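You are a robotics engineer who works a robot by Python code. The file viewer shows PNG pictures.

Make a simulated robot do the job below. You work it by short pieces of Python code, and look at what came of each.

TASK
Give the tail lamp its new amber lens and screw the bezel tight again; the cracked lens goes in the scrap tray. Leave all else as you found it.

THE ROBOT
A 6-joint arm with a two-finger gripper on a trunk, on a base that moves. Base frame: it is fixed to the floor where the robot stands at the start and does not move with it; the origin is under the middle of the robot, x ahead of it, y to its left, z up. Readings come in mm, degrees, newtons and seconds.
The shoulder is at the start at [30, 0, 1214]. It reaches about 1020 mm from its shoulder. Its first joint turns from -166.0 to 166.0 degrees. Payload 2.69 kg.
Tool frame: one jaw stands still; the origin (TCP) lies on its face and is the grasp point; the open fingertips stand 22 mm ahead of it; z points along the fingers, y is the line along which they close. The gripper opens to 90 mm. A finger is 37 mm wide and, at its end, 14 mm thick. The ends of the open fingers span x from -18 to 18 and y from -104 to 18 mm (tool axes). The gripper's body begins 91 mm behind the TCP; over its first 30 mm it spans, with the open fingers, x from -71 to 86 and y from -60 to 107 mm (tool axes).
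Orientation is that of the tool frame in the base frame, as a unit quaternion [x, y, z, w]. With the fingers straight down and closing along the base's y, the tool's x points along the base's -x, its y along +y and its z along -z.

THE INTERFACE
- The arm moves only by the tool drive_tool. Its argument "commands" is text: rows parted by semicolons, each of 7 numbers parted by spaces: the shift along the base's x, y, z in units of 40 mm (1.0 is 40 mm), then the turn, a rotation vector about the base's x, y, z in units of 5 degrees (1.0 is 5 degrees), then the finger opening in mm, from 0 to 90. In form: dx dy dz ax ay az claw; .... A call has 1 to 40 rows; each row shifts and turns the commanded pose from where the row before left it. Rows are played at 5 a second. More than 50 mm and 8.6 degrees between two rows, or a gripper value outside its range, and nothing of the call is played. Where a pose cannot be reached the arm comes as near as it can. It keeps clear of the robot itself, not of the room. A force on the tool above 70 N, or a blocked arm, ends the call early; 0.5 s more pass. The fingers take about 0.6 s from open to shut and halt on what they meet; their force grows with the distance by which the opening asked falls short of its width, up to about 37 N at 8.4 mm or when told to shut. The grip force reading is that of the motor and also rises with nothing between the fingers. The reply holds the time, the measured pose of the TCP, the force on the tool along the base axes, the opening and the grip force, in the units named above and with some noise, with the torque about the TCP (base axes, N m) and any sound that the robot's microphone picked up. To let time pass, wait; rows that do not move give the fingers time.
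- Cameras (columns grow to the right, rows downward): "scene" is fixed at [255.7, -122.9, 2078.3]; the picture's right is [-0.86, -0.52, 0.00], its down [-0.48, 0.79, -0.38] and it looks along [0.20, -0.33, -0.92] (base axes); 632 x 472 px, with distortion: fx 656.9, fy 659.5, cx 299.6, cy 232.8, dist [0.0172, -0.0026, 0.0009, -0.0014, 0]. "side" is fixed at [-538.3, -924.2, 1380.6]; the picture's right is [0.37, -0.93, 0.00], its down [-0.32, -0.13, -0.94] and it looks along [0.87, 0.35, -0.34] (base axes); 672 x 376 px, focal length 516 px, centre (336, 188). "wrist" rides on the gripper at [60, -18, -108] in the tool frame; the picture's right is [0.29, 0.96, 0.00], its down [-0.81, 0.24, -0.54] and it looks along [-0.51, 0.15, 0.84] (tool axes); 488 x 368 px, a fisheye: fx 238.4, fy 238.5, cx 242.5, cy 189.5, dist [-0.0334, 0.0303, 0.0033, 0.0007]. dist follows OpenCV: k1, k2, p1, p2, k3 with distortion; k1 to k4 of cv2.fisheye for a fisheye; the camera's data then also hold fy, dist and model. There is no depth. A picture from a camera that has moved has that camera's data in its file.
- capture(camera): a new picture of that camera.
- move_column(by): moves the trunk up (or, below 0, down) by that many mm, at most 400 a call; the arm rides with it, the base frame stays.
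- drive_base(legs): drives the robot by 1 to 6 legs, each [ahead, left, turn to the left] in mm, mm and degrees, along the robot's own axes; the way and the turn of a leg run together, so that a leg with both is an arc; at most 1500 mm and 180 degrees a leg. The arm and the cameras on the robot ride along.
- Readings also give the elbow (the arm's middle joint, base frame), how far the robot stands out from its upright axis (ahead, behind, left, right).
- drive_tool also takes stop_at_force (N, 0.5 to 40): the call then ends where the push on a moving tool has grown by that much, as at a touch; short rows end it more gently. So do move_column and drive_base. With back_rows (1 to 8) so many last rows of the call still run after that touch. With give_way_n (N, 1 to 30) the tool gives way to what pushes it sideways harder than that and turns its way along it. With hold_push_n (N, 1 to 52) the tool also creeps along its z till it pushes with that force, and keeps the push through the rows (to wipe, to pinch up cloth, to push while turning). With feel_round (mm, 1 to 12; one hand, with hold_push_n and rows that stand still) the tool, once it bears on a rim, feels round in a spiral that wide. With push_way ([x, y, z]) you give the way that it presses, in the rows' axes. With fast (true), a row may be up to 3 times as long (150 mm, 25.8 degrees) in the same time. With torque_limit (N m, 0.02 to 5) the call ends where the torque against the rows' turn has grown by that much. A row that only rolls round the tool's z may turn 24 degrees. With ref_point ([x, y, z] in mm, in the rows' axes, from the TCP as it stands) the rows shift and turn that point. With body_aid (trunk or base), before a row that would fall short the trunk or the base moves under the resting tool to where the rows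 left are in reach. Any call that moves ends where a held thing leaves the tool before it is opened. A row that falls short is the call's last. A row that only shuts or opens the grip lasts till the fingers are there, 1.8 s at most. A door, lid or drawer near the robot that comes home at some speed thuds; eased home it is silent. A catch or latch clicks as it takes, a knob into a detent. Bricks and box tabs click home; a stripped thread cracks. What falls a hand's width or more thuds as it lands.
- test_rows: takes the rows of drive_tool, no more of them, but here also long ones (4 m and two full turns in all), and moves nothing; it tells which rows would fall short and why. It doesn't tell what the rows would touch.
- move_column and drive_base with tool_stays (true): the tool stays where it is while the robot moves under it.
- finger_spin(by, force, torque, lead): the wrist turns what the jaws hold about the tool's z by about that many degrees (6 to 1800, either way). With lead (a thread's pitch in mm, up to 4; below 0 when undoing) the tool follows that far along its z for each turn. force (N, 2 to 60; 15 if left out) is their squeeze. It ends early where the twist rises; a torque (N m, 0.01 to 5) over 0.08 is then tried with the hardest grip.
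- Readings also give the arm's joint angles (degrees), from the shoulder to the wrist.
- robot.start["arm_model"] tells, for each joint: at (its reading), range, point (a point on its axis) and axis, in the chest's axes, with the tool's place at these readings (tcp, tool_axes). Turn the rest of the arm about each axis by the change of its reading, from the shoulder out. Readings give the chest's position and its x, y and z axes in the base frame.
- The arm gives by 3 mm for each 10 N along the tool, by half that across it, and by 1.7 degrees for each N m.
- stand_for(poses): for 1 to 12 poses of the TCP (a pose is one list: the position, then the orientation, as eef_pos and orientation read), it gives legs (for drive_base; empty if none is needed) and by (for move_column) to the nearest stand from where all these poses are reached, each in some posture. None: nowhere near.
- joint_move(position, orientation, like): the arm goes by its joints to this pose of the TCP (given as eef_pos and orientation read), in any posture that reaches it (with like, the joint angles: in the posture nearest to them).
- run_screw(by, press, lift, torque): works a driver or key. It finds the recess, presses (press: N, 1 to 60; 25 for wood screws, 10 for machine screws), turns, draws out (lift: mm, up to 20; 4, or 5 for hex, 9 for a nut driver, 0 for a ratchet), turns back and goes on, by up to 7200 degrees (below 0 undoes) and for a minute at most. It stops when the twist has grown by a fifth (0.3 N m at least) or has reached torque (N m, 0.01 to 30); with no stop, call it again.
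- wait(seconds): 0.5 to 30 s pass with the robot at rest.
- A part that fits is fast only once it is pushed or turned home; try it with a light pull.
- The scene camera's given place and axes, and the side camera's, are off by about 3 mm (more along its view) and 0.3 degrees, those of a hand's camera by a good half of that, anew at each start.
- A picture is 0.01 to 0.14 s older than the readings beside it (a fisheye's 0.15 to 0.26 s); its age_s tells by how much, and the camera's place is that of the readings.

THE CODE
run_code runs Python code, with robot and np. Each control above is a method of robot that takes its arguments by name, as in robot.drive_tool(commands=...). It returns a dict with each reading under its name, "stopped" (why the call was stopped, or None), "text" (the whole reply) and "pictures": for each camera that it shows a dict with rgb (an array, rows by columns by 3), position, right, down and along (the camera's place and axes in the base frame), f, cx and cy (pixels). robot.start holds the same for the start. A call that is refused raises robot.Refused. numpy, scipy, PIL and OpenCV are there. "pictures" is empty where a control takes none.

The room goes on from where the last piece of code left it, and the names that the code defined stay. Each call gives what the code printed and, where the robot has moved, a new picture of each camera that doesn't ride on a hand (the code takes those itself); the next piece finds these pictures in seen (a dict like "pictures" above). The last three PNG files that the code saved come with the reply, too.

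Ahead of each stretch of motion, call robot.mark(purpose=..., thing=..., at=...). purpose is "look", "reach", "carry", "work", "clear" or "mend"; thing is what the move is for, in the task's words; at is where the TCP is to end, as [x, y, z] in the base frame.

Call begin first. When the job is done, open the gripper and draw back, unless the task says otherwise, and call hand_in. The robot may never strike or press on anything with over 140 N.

Request:
begin()

```text
The code runs in /workdir/runs/start0.
t: 0.0
eef_pos: [258.0, -344.1, 1054.7]
orientation: [0.0, 1.0, 0.0, -0.001]
contact_force: [0.4, -0.3, -0.7]
ft_torque: [-0.01, -0.01, -0.02]
gripper_width: 90.0
finger_force: 0.1
joint angles: [56.3, 18.9, 0.0, 127.4, -0.1, 33.6, -56.2]
elbow: [120.9, -141.4, 1584.4]
trunk travel left (down, up): [-282.0, 258.0]
robot x, y, heading: [0.5, -1.3, 0.2]
stands out: [344.0, 270.0, 270.0, 450.0]
chest position: [2.5, -2.1, 1213.1]
chest axes: [[1.0, 0.0, -0.0015], [0.0, 1.0, 0.0017], [0.0015, -0.0017, 1.0]]
at 0 s; pictures: scene, side
```

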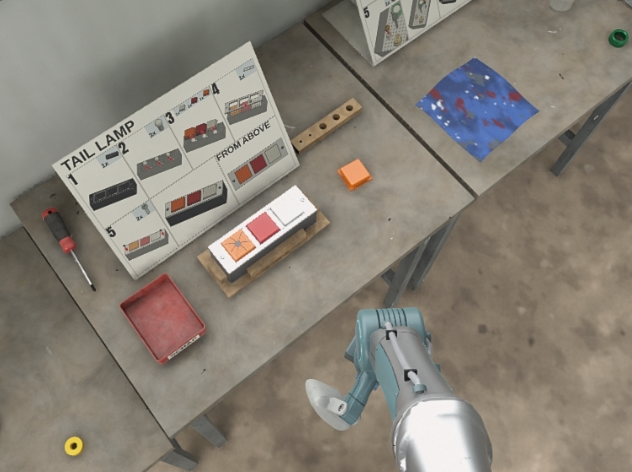

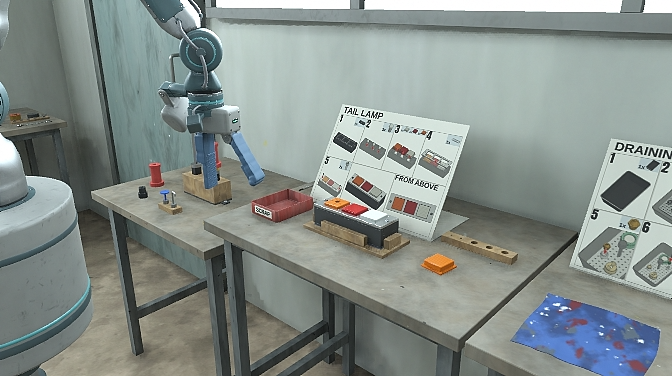

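```python
from PIL import Image
import cv2
print(robot.start.keys())
print(robot.start['arm_model'])
print(robot.start['text'])
for k,v in robot.start['pictures'].items():
    print(k,{a:b for a,b in v.items() if a!='rgb'})
def crop(p,box,s,name):
    im=Image.fromarray(np.asarray(p['rgb'] if isinstance(p,dict) else p).astype(np.uint8)).crop(box)
    im=im.resize((int(im.width*s),int(im.height*s)),Image.BICUBIC); im.save(name)
P=robot.start['pictures']
crop(P['scene'],(20,20,400,380),3.2,'a.png')
crop(P['side'],(230,90,540,300),4,'b.png')
w=robot.capture(camera='wrist')
print(w.keys()); print({a:b for a,b in w['pictures']['wrist'].items() if a!='rgb'})
crop(w['pictures']['wrist'],(0,0,488,368),2,'c.png')
```

```text
dict_keys(['stopped', 'text', 't', 'eef_pos', 'orientation', 'contact_force', 'ft_torque', 'gripper_width', 'finger_force', 'joint angles', 'elbow', 'trunk travel left (down, up)', 'robot x, y, heading', 'stands out', 'chest position', 'chest axes', 'pictures', 'arm_model'])
{'at': [56.34, 18.91, 0.0, 127.35, -0.1, 33.64, -56.24], 'range': [[-164.0, 164.0], [-84.0, 118.0], [0.0, 0.0], [2.0, 147.0], [-164.0, 164.0], [-115.0, 115.0], [-172.0, 172.0]], 'point': [[28.4, 1.8, -172.4], [28.1, 2.1, 0.7], [49.8, -30.5, 115.9], [121.1, -137.8, 372.0], [176.4, -220.7, 294.6], [255.1, -338.8, 83.2], [255.2, -339.0, 13.2]], 'axis': [[0.0015, -0.0017, -1.0], [0.8323, 0.5543, 0.0003], [0.0, 0.0, 0.0], [0.8323, 0.5543, 0.0003], [0.3092, -0.4638, -0.8303], [0.8316, 0.5554, -0.0006], [0.0017, -0.0037, -1.0]], 'slides': [False, False, False, False, False, False, False], 'tcp': [255.5, -339.6, -154.8], 'tool_axes': [[-1.0, 0.0004, -0.0017], [0.0004, 1.0, -0.0037], [0.0017, -0.0037, -1.0]]}
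t: 0.0
eef_pos: [258.0, -344.1, 1054.7]
orientation: [0.0, 1.0, 0.0, -0.001]
contact_force: [0.4, -0.3, -0.7]
ft_torque: [-0.01, -0.01, -0.02]
gripper_width: 90.0
finger_force: 0.1
joint angles: [56.3, 18.9, 0.0, 127.4, -0.1, 33.6, -56.2]
elbow: [120.9, -141.4, 1584.4]
trunk travel left (down, up): [-282.0, 258.0]
robot x, y, heading: [0.5, -1.3, 0.2]
stands out: [344.0, 270.0, 270.0, 450.0]
chest position: [2.5, -2.1, 1213.1]
chest axes: [[1.0, 0.0, -0.0015], [0.0, 1.0, 0.0017], [0.0015, -0.0017, 1.0]]
scene {'position': array([ 255.7, -122.9, 2078.3]), 'right': array([-0.856, -0.517,  0.   ]), 'down': array([-0.4776,  0.7908, -0.3827]), 'along': array([ 0.1978, -0.3276, -0.9239]), 'f': 656.9, 'cx': 299.6, 'cy': 232.8, 'fy': 659.5, 'dist': array([ 0.0172, -0.0026,  0.0009, -0.0014,  0.    ]), 'model': 'radial', 'age_s': 0.052}
wrist {'position': array([ 199.8, -361.1, 1164.4]), 'right': array([-2.887e-01,  9.574e-01, -1.000e-04]), 'down': array([0.8086, 0.2438, 0.5354]), 'along': array([ 0.5127,  0.1545, -0.8446]), 'f': 238.4, 'cx': 242.5, 'cy': 189.5, 'fy': 238.5, 'dist': array([-0.0334,  0.0303,  0.0033,  0.0007]), 'model': 'fisheye', 'age_s': 0.198}
side {'position': array([-538.3, -924.2, 1380.6]), 'right': array([ 0.3749, -0.9271,  0.    ]), 'down': array([-0.3197, -0.1293, -0.9386]), 'along': array([ 0.8702,  0.3519, -0.3449]), 'f': 516.5, 'cx': 336.0, 'cy': 188.0, 'age_s': 0.049}
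dict_keys(['stopped', 'text', 'taken', 'pictures'])
{'position': array([ 199.8, -361.1, 1164.4]), 'right': array([-2.887e-01,  9.574e-01, -1.000e-04]), 'down': array([0.8086, 0.2438, 0.5354]), 'along': array([ 0.5127,  0.1545, -0.8446]), 'f': 238.4, 'cx': 242.5, 'cy': 189.5, 'fy': 238.5, 'dist': array([-0.0334,  0.0303,  0.0033,  0.0007]), 'model': 'fisheye', 'age_s': 0.198}
at 0 s; pictures: a.png, b.png, c.png
```

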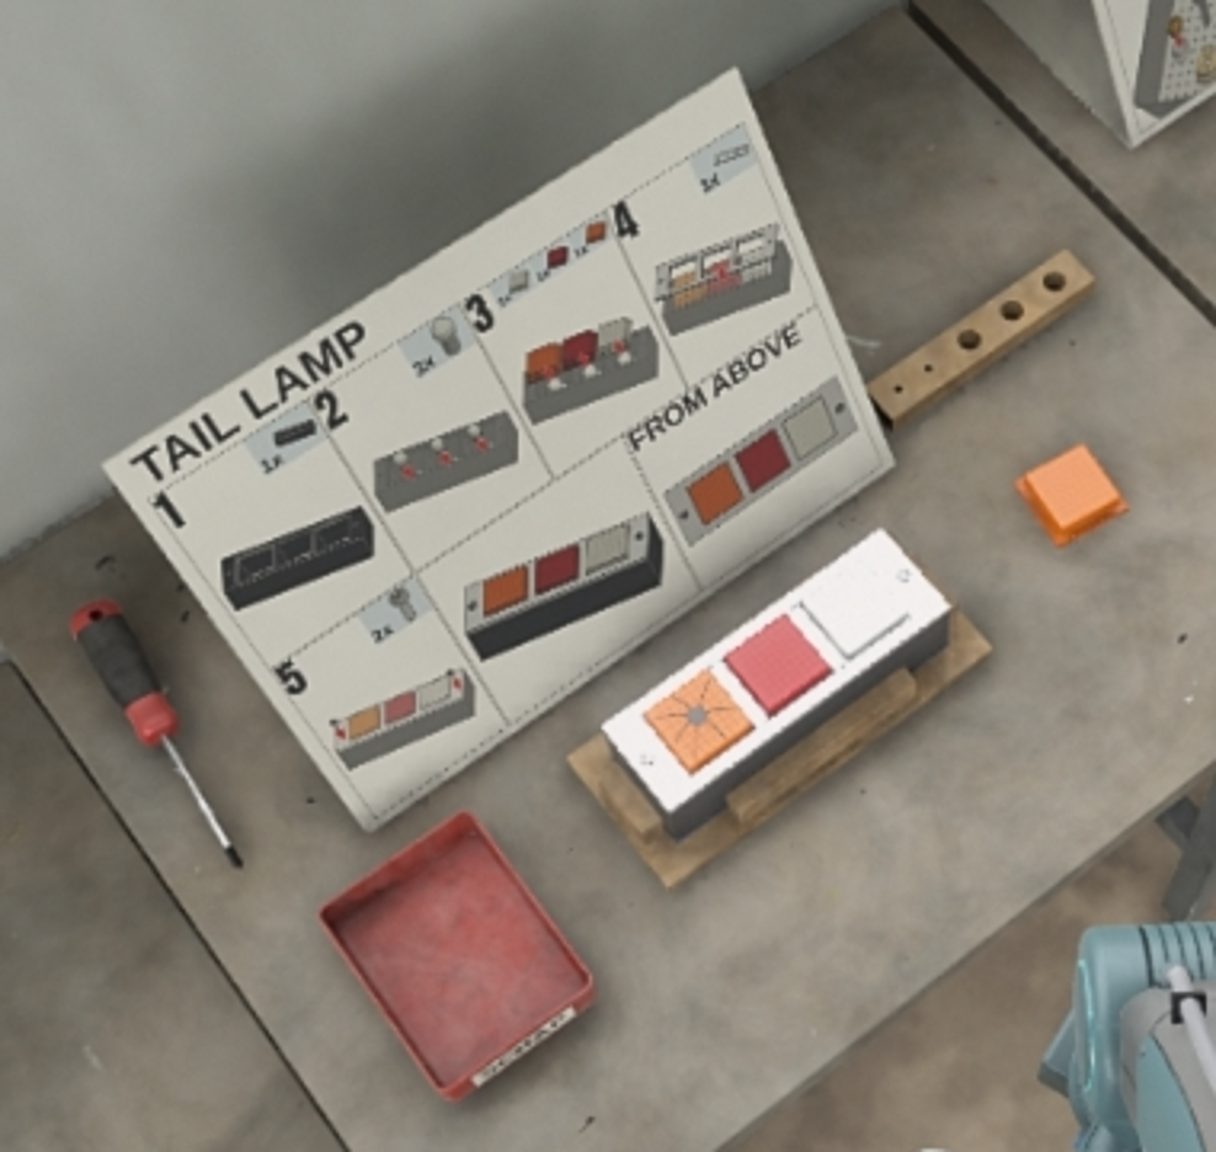

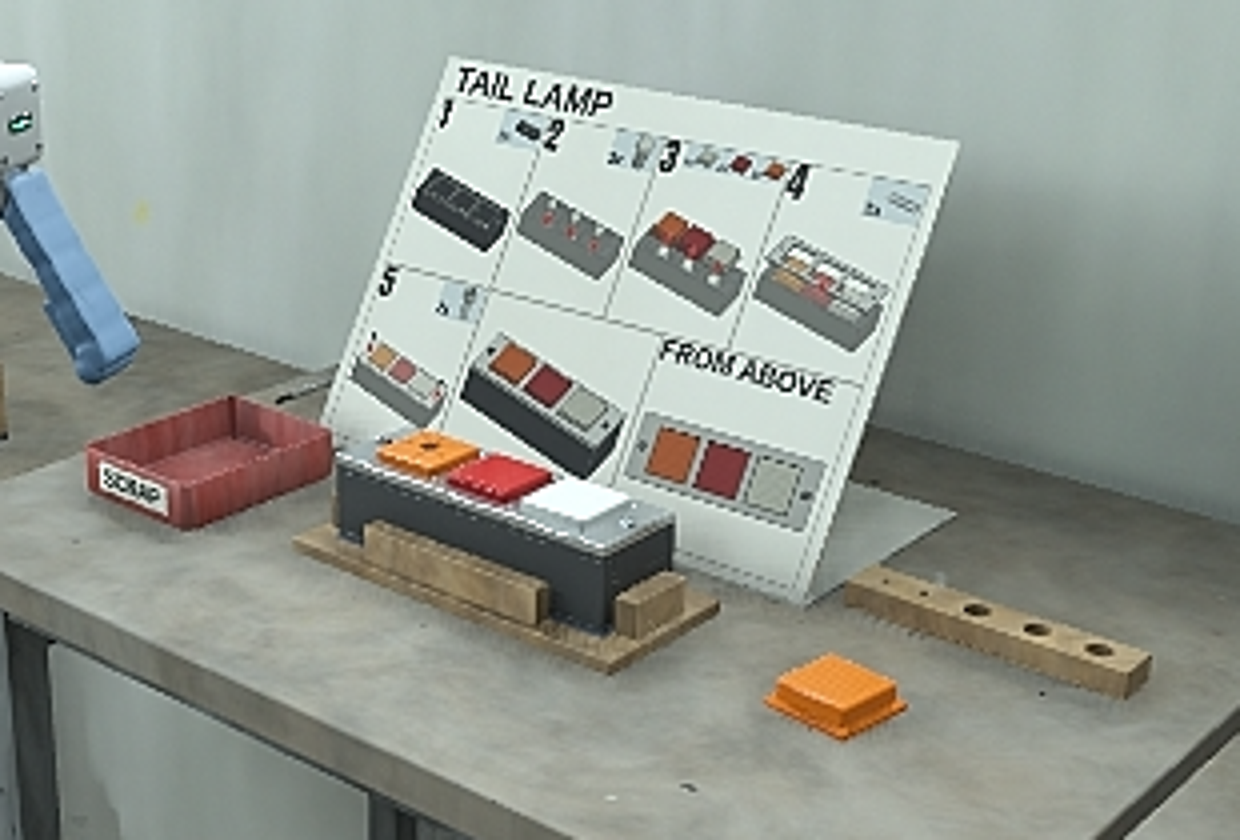

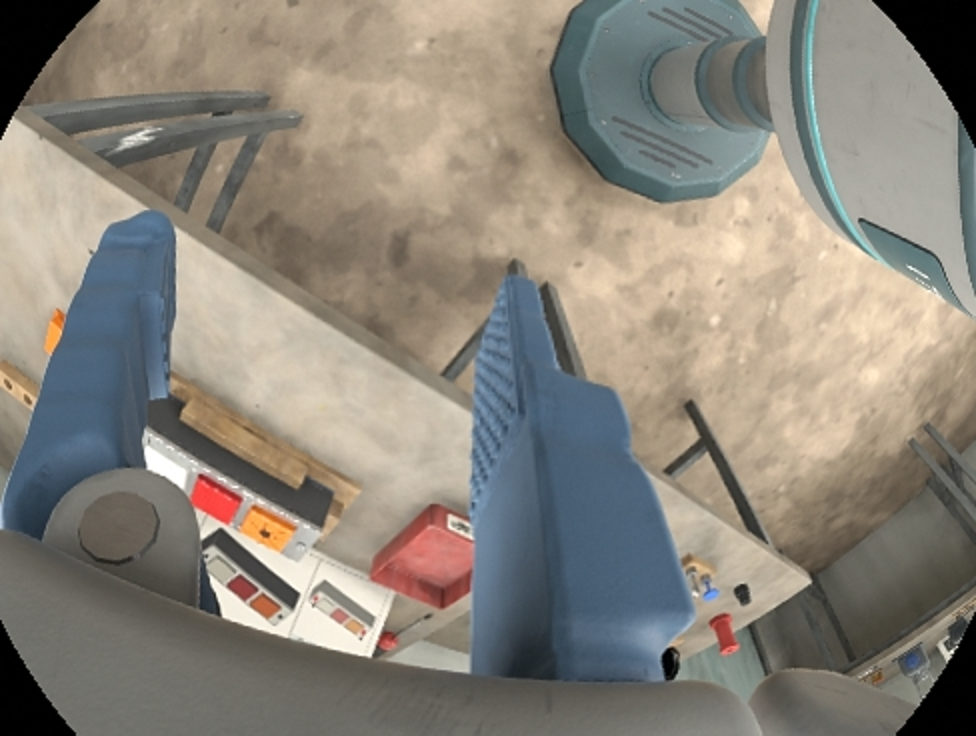

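```python
from scipy.spatial.transform import Rotation as Rot
from PIL import ImageDraw
def avgcap(cam,n=6):
    ps=[robot.capture(camera=cam)['pictures'][cam] for i in range(n)]
    p=dict(ps[-1]); p['rgb']=np.mean([np.asarray(q['rgb'],float) for q in ps],0)
    for k in ('position','right','down','along'): p[k]=np.mean([q[k] for q in ps],0)
    return p
def K(p): return np.array([[p['f'],0,p['cx']],[0,p.get('fy',p['f']),p['cy']],[0,0,1.]])
def Rc(p): return np.array([p['right'],p['down'],p['along']]).T
def ray(p,uv):
    pt=np.array([[uv]],float)
    if p.get('model')=='fisheye': n=cv2.fisheye.undistortPoints(pt,K(p),np.array(p['dist'],float))[0,0]
    elif 'dist' in p: n=cv2.undistortPoints(pt,K(p),np.array(p['dist'],float))[0,0]
    else: n=np.array([(uv[0]-p['cx'])/p['f'],(uv[1]-p['cy'])/p['f']])
    d=Rc(p)@np.array([n[0],n[1],1]); return np.array(p['position'],float),d/np.linalg.norm(d)
def onz(p,uv,z):
    o,d=ray(p,uv); return o+d*(z-o[2])/d[2]
def proj(p,X):
    X=np.atleast_2d(np.array(X,float)); c=(X-p['position'])@np.linalg.inv(Rc(p)).T
    if p.get('model')=='fisheye':
        r=np.hypot(c[:,0],c[:,1]); th=np.arctan2(r,c[:,2]); k=p['dist']
        td=th*(1+k[0]*th**2+k[1]*th**4+k[2]*th**6+k[3]*th**8); s=td/np.maximum(r,1e-9)
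        uv=np.stack([p['f']*c[:,0]*s+p['cx'],p['fy']*c[:,1]*s+p['cy']],1)
    else: uv=cv2.projectPoints(c,np.zeros(3),np.zeros(3),K(p),np.array(p.get('dist',np.zeros(5)),float))[0][:,0]
    return uv
def tri(*obs):
    A=np.zeros((3,3));b=np.zeros(3);rs=[ray(p,uv) for p,uv in obs]
    for o,d in rs:
        M=np.eye(3)-np.outer(d,d);A+=M;b+=M@o
    X=np.linalg.solve(A,b)
    return X.round(1),[round(float(np.linalg.norm(np.cross(X-o,d))),1) for o,d in rs]
def zoom(p,box,s,name,pts=None,grid=10,gamma=1):
    a=np.asarray(p['rgb'],float); a=255*(np.clip(a,0,255)/255)**gamma
    x0,y0,x1,y1=box
    im=Image.fromarray(a.round().astype(np.uint8)).crop(box).resize((int((x1-x0)*s),int((y1-y0)*s)),Image.BICUBIC)
    d=ImageDraw.Draw(im)
    T=lambda u,v:((u-x0+.5)*s,(v-y0+.5)*s)
    if grid:
        for u in range((x0//grid+1)*grid,x1,grid):
            X,_=T(u,0); d.line([X,0,X,8],fill=(0,255,255)); d.text((X+2,8),str(u),fill=(0,255,255))
        for v in range((y0//grid+1)*grid,y1,grid):
            _,Y=T(0,v); d.line([0,Y,8,Y],fill=(0,255,255)); d.text((10,Y-4),str(v),fill=(0,255,255))
        for u in range((x0//grid+1)*grid,x1,grid):
            for v in range((y0//grid+1)*grid,y1,grid):
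                X,Y=T(u,v); d.rectangle([X-.5,Y-.5,X+.5,Y+.5],fill=(0,200,255))
    if pts is not None:
        for u,v in pts:
            X,Y=T(u,v); d.line([X-4,Y,X+4,Y],fill=(0,255,0)); d.line([X,Y-4,X,Y+4],fill=(0,255,0))
    im.save(name)
np.set_printoptions(suppress=True,precision=3,linewidth=150)
S0=avgcap('scene',8); D0=avgcap('side',8); W0=avgcap('wrist',4)
zoom(S0,(190,170,340,305),8,'a.png')
zoom(D0,(295,185,425,270),9,'b.png')
zoom(S0,(25,195,125,305),10,'c.png')
```

```text
at 0 s; pictures: a.png, b.png, c.png
```

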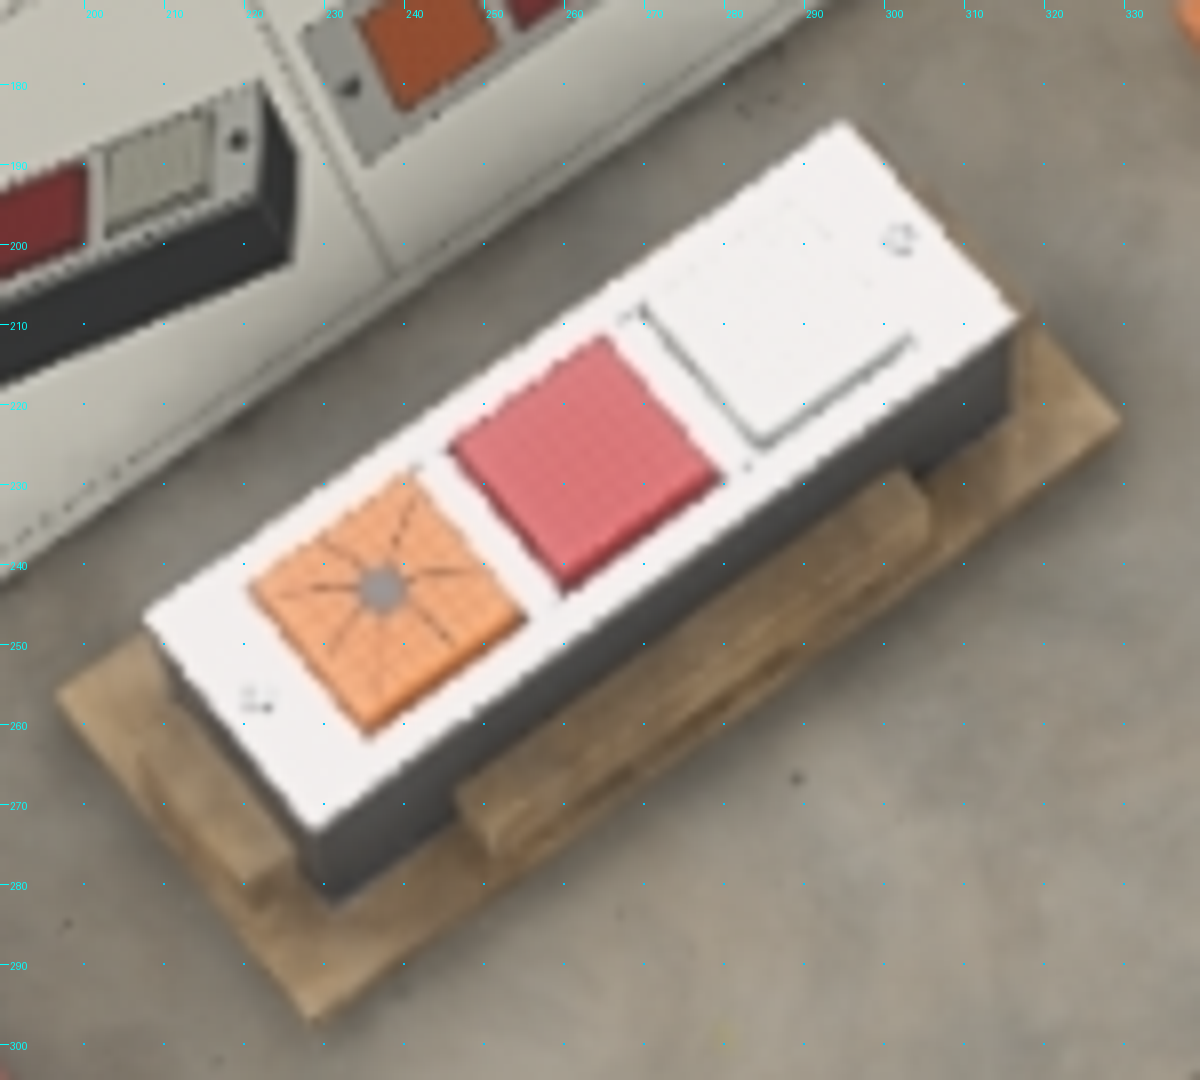

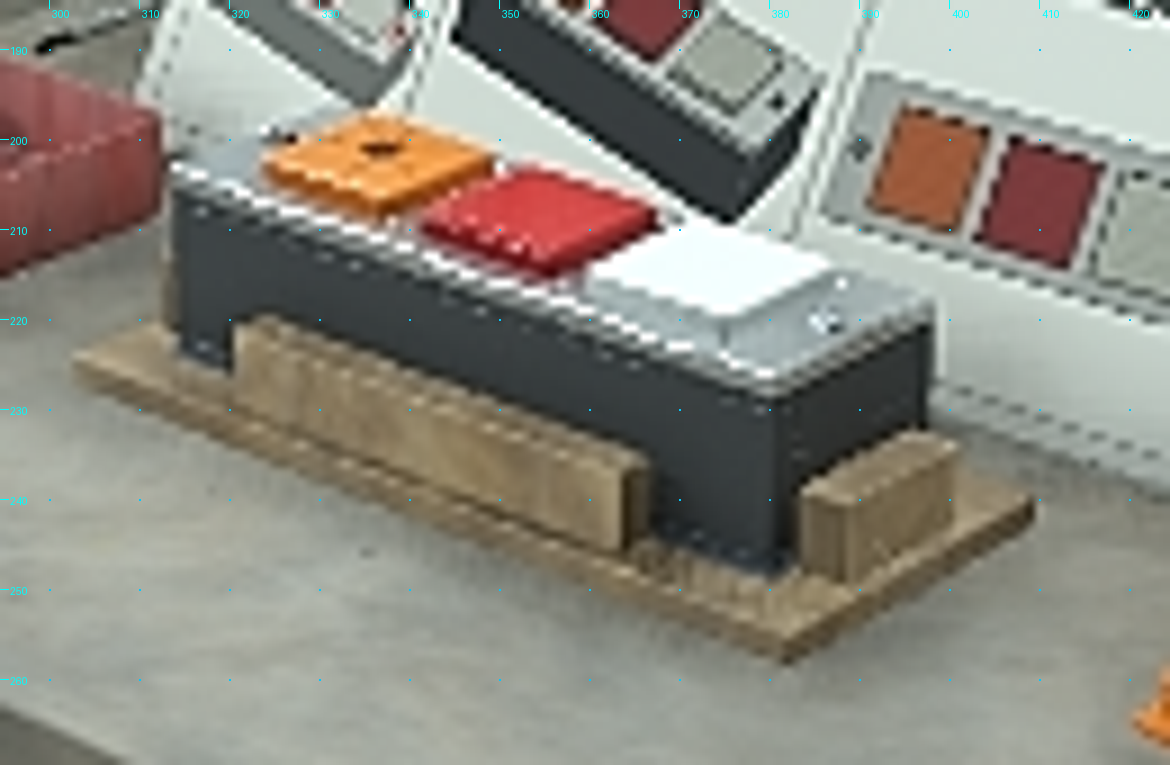

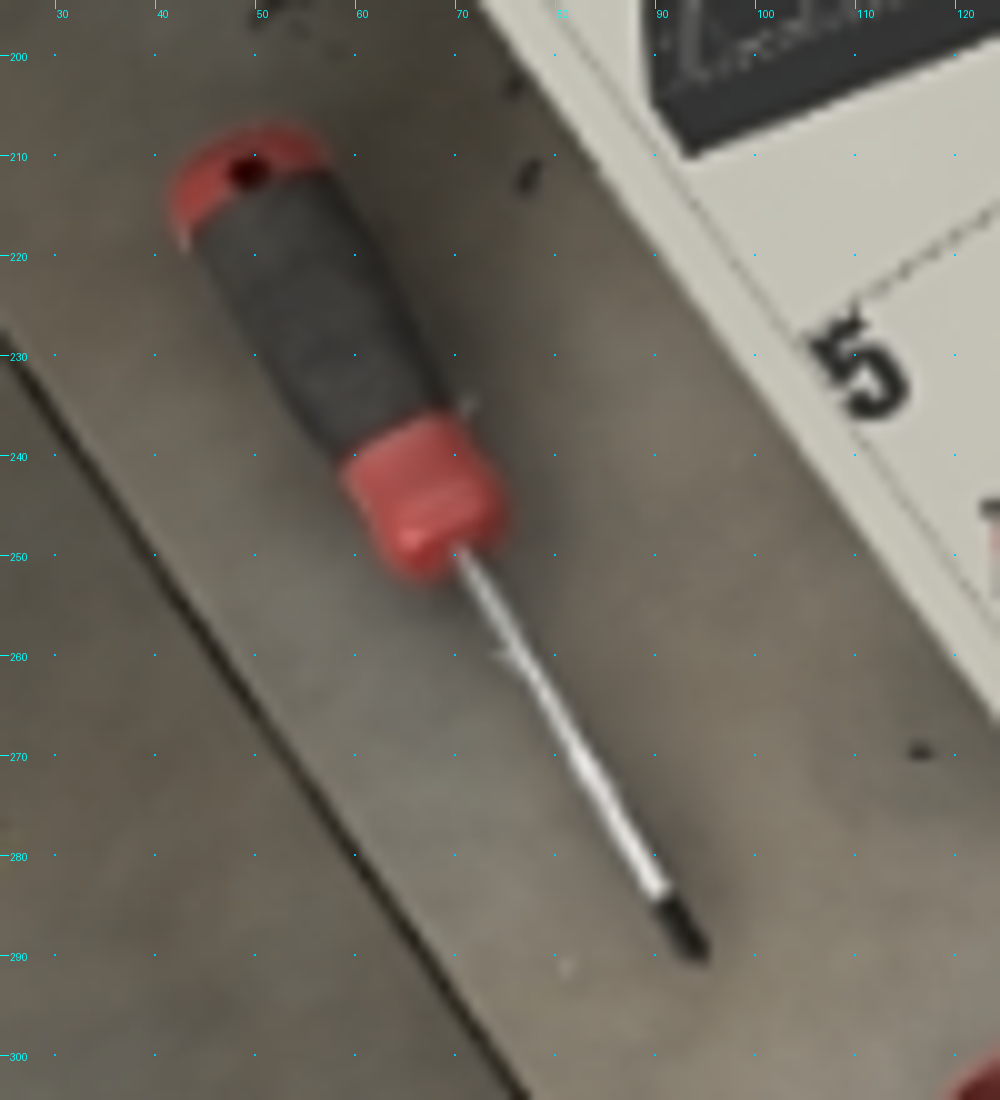

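```python
for n,a,b in [('bez front amber',(228.7,273.2),(312.6,202.6)),('bez front white',(316.7,208.8),(380.3,227.2)),('bez back white',(294.6,184.3),(398.5,217.7)),
 ('crack',(237.2,243.2),(336.8,201)),('screwW',(302.2,199.3),(386.2,220)),('screwA',(221.5,256.9),(325.8,199.5)),('board fA',(228.7,297),(302.5,224)),('board fW',(329.8,221.8),(382,255.3)),('tip',(94.6,290.4),(298.5,190))]:
    print(n,tri((S0,a),(D0,b)))
zoom(S0,(275,85,385,200),9,'a.png')
zoom(D0,(415,210,530,285),9,'b.png')
zoom(D0,(190,100,330,235),7,'c.png')
```

```text
bez front amber (array([ 584.3, -404.6,  886.3]), [0.6, 0.6])
bez front white (array([ 509.6, -609.8,  883.2]), [1.2, 1.2])
bez back white (array([ 576. , -633.9,  884. ]), [2.0, 2.0])
crack (array([ 602.8, -463.5,  892.3]), [1.4, 1.4])
screwW (array([ 544.9, -612.2,  886.9]), [2.2, 2.2])
screwA (array([ 615.6, -426.6,  886.1]), [2.3, 2.3])
board fA (array([ 574.2, -378.3,  825.5]), [1.5, 1.5])
board fW (array([ 484.1, -622.8,  825.1]), [2.1, 2.1])
tip (array([ 811. , -252.2,  821.5]), [0.8, 0.8])
at 0 s; pictures: a.png, b.png, c.png
```

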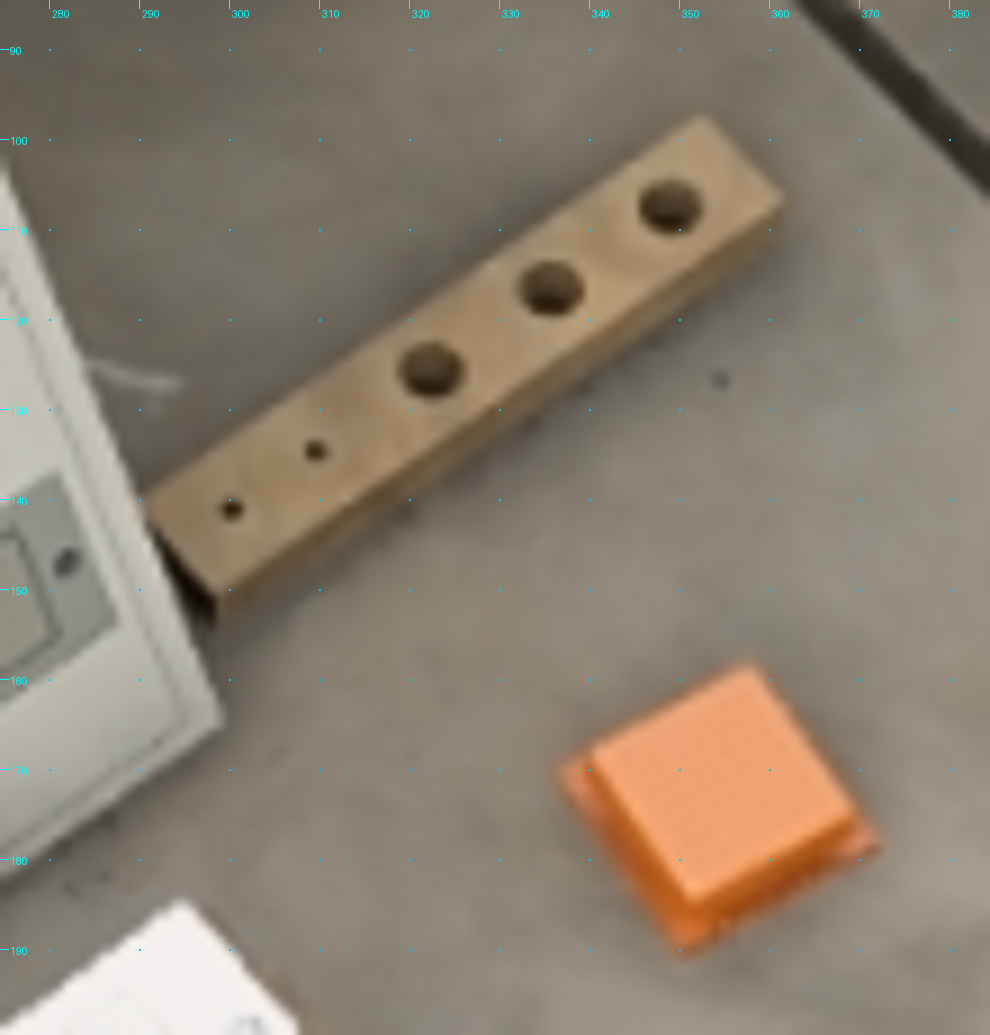

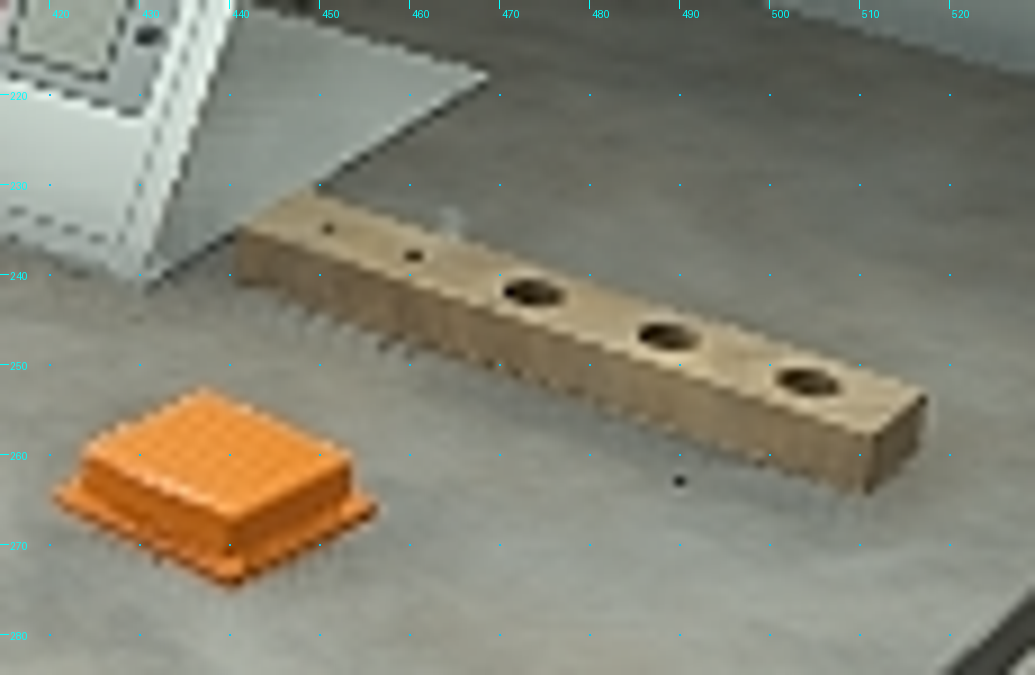

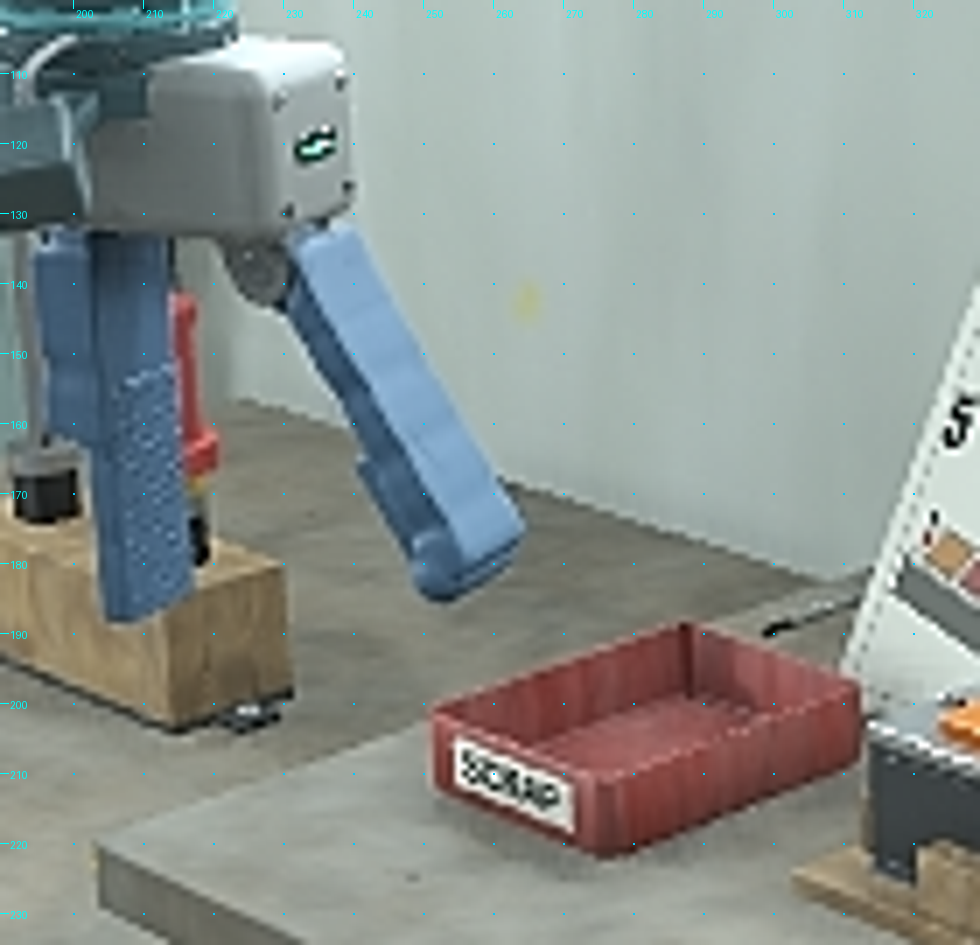

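```python
for n,a,b in [('h1',(300.3,141),(451,235)),('h2',(309.6,134.5),(460.5,237.9)),('H1',(322.5,125.5),(473.8,242)),('H2',(335.8,116.4),(488.8,246.8)),('H3',(349,107.4),(504.2,251.9)),
 ('speck',(354.6,126.7),(490.1,262.9)),('speck2',(289,266.8),(335.2,245.8)),('lens top near',(369.3,174.3),(439.8,266.8)),('lens top l',(351.6,184.8),(423.3,259.8)),('lens top r',(357.5,158),(453.5,259.8)),('lens top far',(340,168),(437,252.5)),
 ('flange near',(372.5,178.8),(440,274)),('card bot right',(299.3,164.7),(430.5,241.5)),('card top r',(250.5,41),(469.5,125.5)),('card top l',(52.3,165),(342.5,104))]:
    print(n,tri((S0,a),(D0,b)))
zt=817
for n,uv,z in [('card bl',(134.5,280),zt),('drv tip',(94.6,290.4),zt+6),('drv butt',(47.7,208.7),zt+14),('drv neck',(70.3,249.5),zt+13),('tray',(120,305),zt+32),('tray',(166,273.5),zt+32),('tray',(206,328),zt+32),('tray',(159,363),zt+32),('table fl',(172,438),zt),('table fr',(474,198),zt),('table bl',(10,204),zt),('table br',(301,22),zt)]:
    print(n,onz(S0,uv,z).round(1))
zoom(S0,(40,30,310,290),4.5,'a.png',grid=0)
zoom(D0,(305,95,480,245),7,'b.png',grid=0)
zoom(D0,(140,0,290,200),5,'c.png',grid=20)
```

```text
h1 (array([ 633.6, -752.4,  833.3]), [2.7, 2.7])
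h2 (array([ 624.5, -776.8,  833.8]), [2.9, 2.9])
H1 (array([ 611.4, -810.2,  835. ]), [2.7, 2.7])
H2 (array([ 598.2, -846. ,  835. ]), [3.1, 3.1])
H3 (array([ 584.6, -881.6,  835. ]), [3.2, 3.2])
speck (array([ 554.1, -855.4,  816.7]), [3.4, 3.4])
speck2 (array([ 507.1, -497.4,  815.3]), [2.0, 2.0])
lens top near (array([ 465.8, -758.9,  832.5]), [2.3, 2.3])
lens top l (array([ 486.1, -718.1,  831.4]), [2.2, 2.2])
lens top r (array([ 506.6, -780.6,  833.3]), [3.0, 3.0])
lens top far (array([ 526.8, -739.6,  834. ]), [2.9, 2.9])
flange near (array([ 457.5, -760.9,  819.1]), [3.4, 3.4])
card bot right (array([ 609.5, -708. ,  818.6]), [2.5, 2.5])
card top r (array([ 746.4, -759.5, 1084.1]), [1.6, 1.6])
card top l (array([ 894.8, -365.1, 1083.1]), [0.5, 0.5])
card bl [ 757.4 -310.6  817. ]
drv tip [ 809.8 -251.4  823. ]
drv butt [ 998.9 -340.9  831. ]
drv neck [ 902.3 -293.9  830. ]
tray [ 738.2 -250.6  849. ]
tray [ 699.7 -348.6  849. ]
tray [ 570.5 -298.8  849. ]
tray [ 608.1 -198.7  849. ]
table fl [ 516.2 -101.7  817. ]
table fr [ 249.8 -830.   817. ]
table bl [1081.8 -311.1  817. ]
table br [  803.8 -1037.5   817. ]
at 0 s; pictures: a.png, b.png, c.png
```

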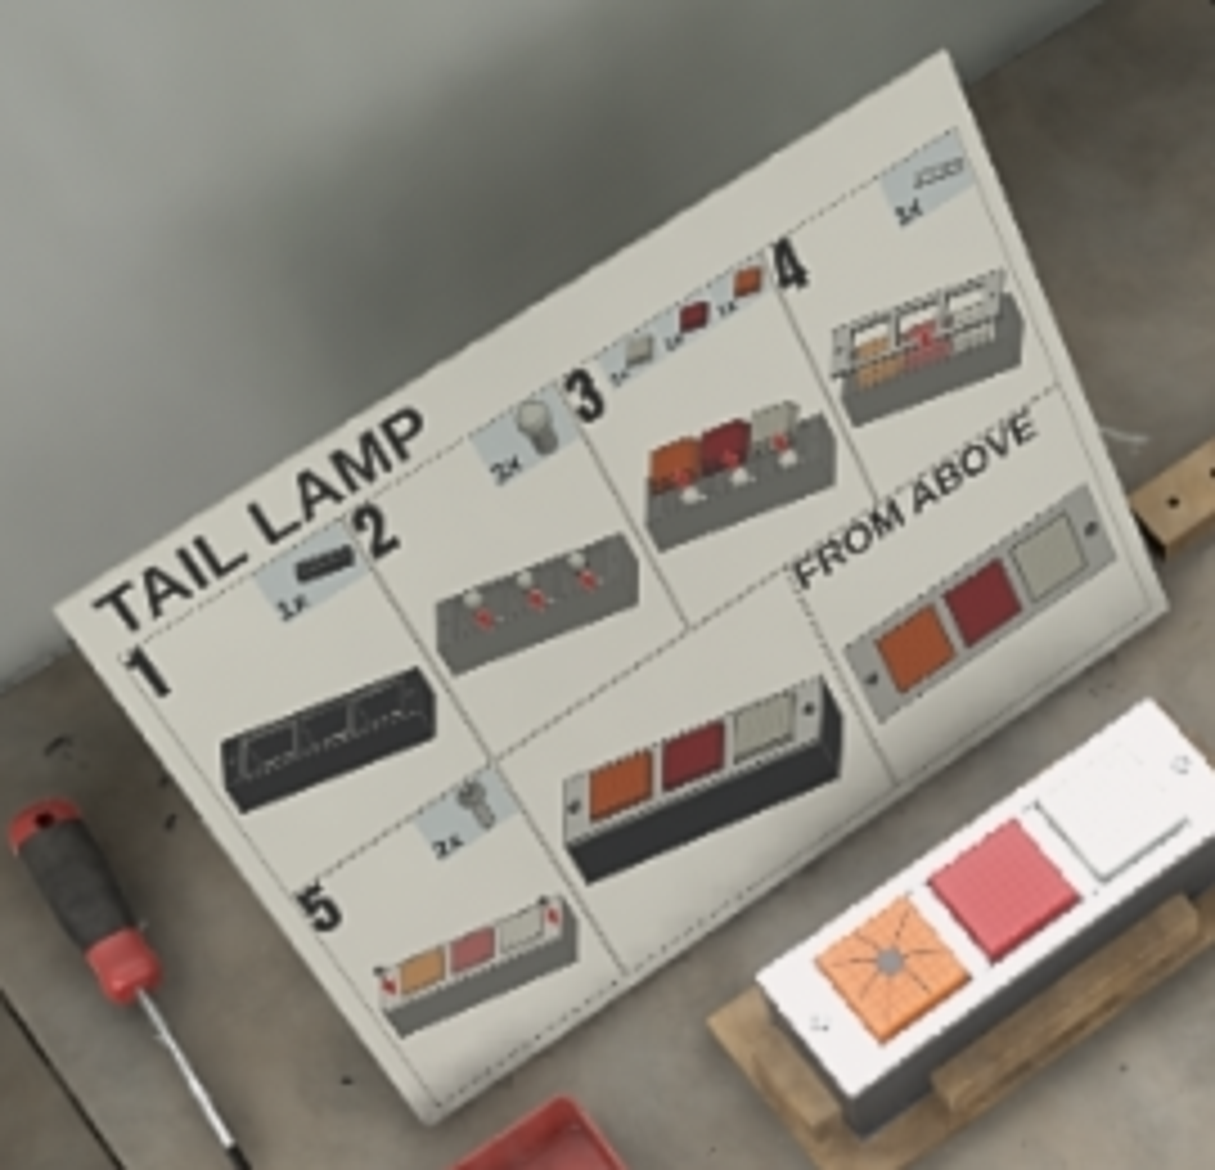

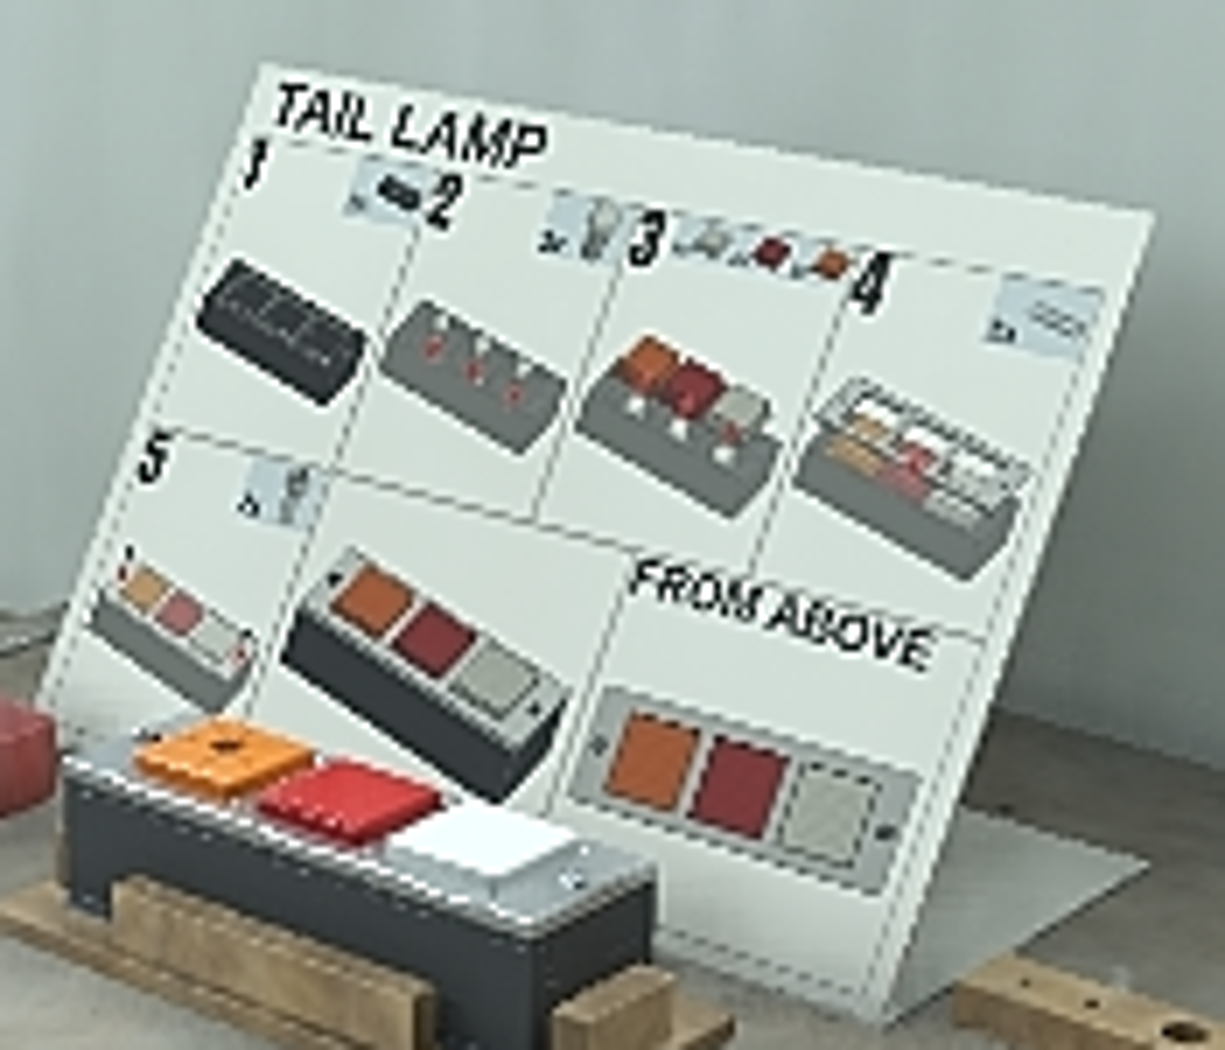

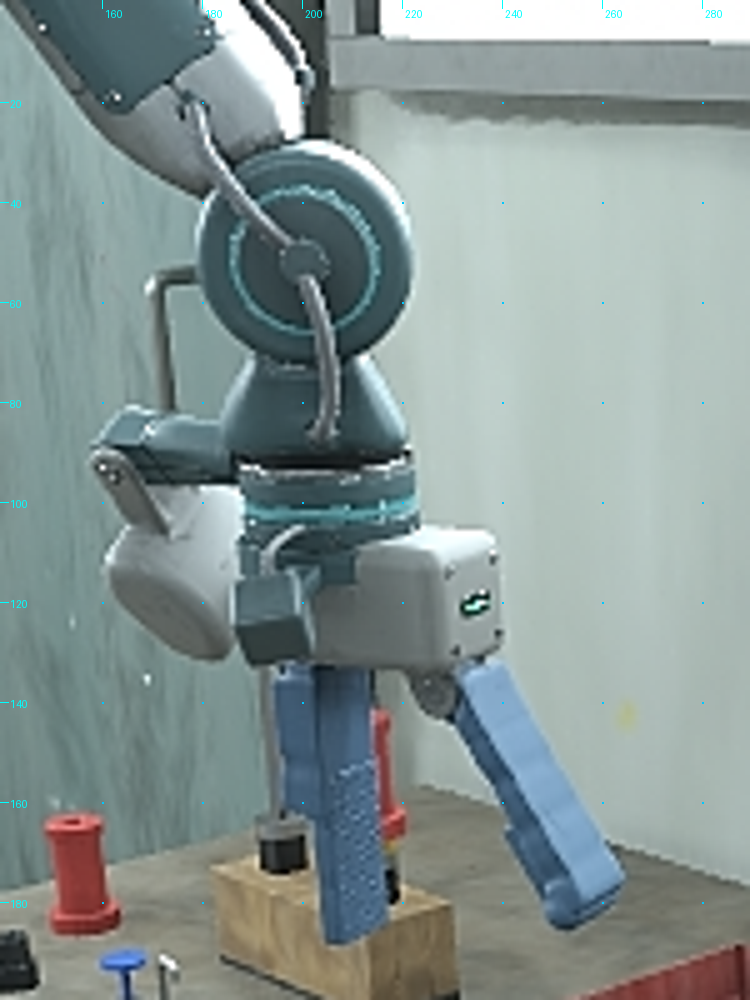

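```python
def pose(r): return np.array(r['eef_pos'],float),Rot.from_quat(r['orientation']).as_matrix()
p0,R0=pose(robot.start)
def onplane(p,uv,P,n):
    o,d=ray(p,uv); return o+d*((np.array(P)-o)@n)/(d@n)
for n,uv,x in [('hinge',(226,138),18),('mov tip inner',(248.7,183),18),('mov tip low',(252,185.3),18),('mov tip outer',(255,180),18),('pad prox',(240.3,165.8),18),('fix tip inner',(207,188),18),('fix tip outer',(204,187),18),('fix tip far',(217.5,183.5),-18),('fix pad top',(206,153),18),('body corner',(228,134),30),('body corner far',(240,129),-30)]:
    X=onplane(D0,uv,p0+R0[:,0]*x,R0[:,0]); print(n,(R0.T@(X-p0)).round(1))
zoom(D0,(185,120,270,195),12,'a.png')
zoom(W0,(0,90,360,368),3.4,'b.png',grid=20)
zoom(S0,(290,295,500,472),5,'c.png',grid=20)
```

```text
hinge [ 18.  -47.5 -85.1]
mov tip inner [ 18.  -90.2  -3.2]
mov tip low [ 18.  -97.    0.5]
mov tip outer [  18.  -104.1  -10.9]
pad prox [ 18.  -74.3 -34.8]
fix tip inner [18.   4.6 19.8]
fix tip outer [18.  11.5 18.7]
fix tip far [-18.    5.2  22.5]
fix pad top [ 18.   -0.3 -51.3]
body corner [ 30.  -60.6 -96.6]
body corner far [-30.  -47.9 -91.3]
at 0 s; pictures: a.png, b.png, c.png
```

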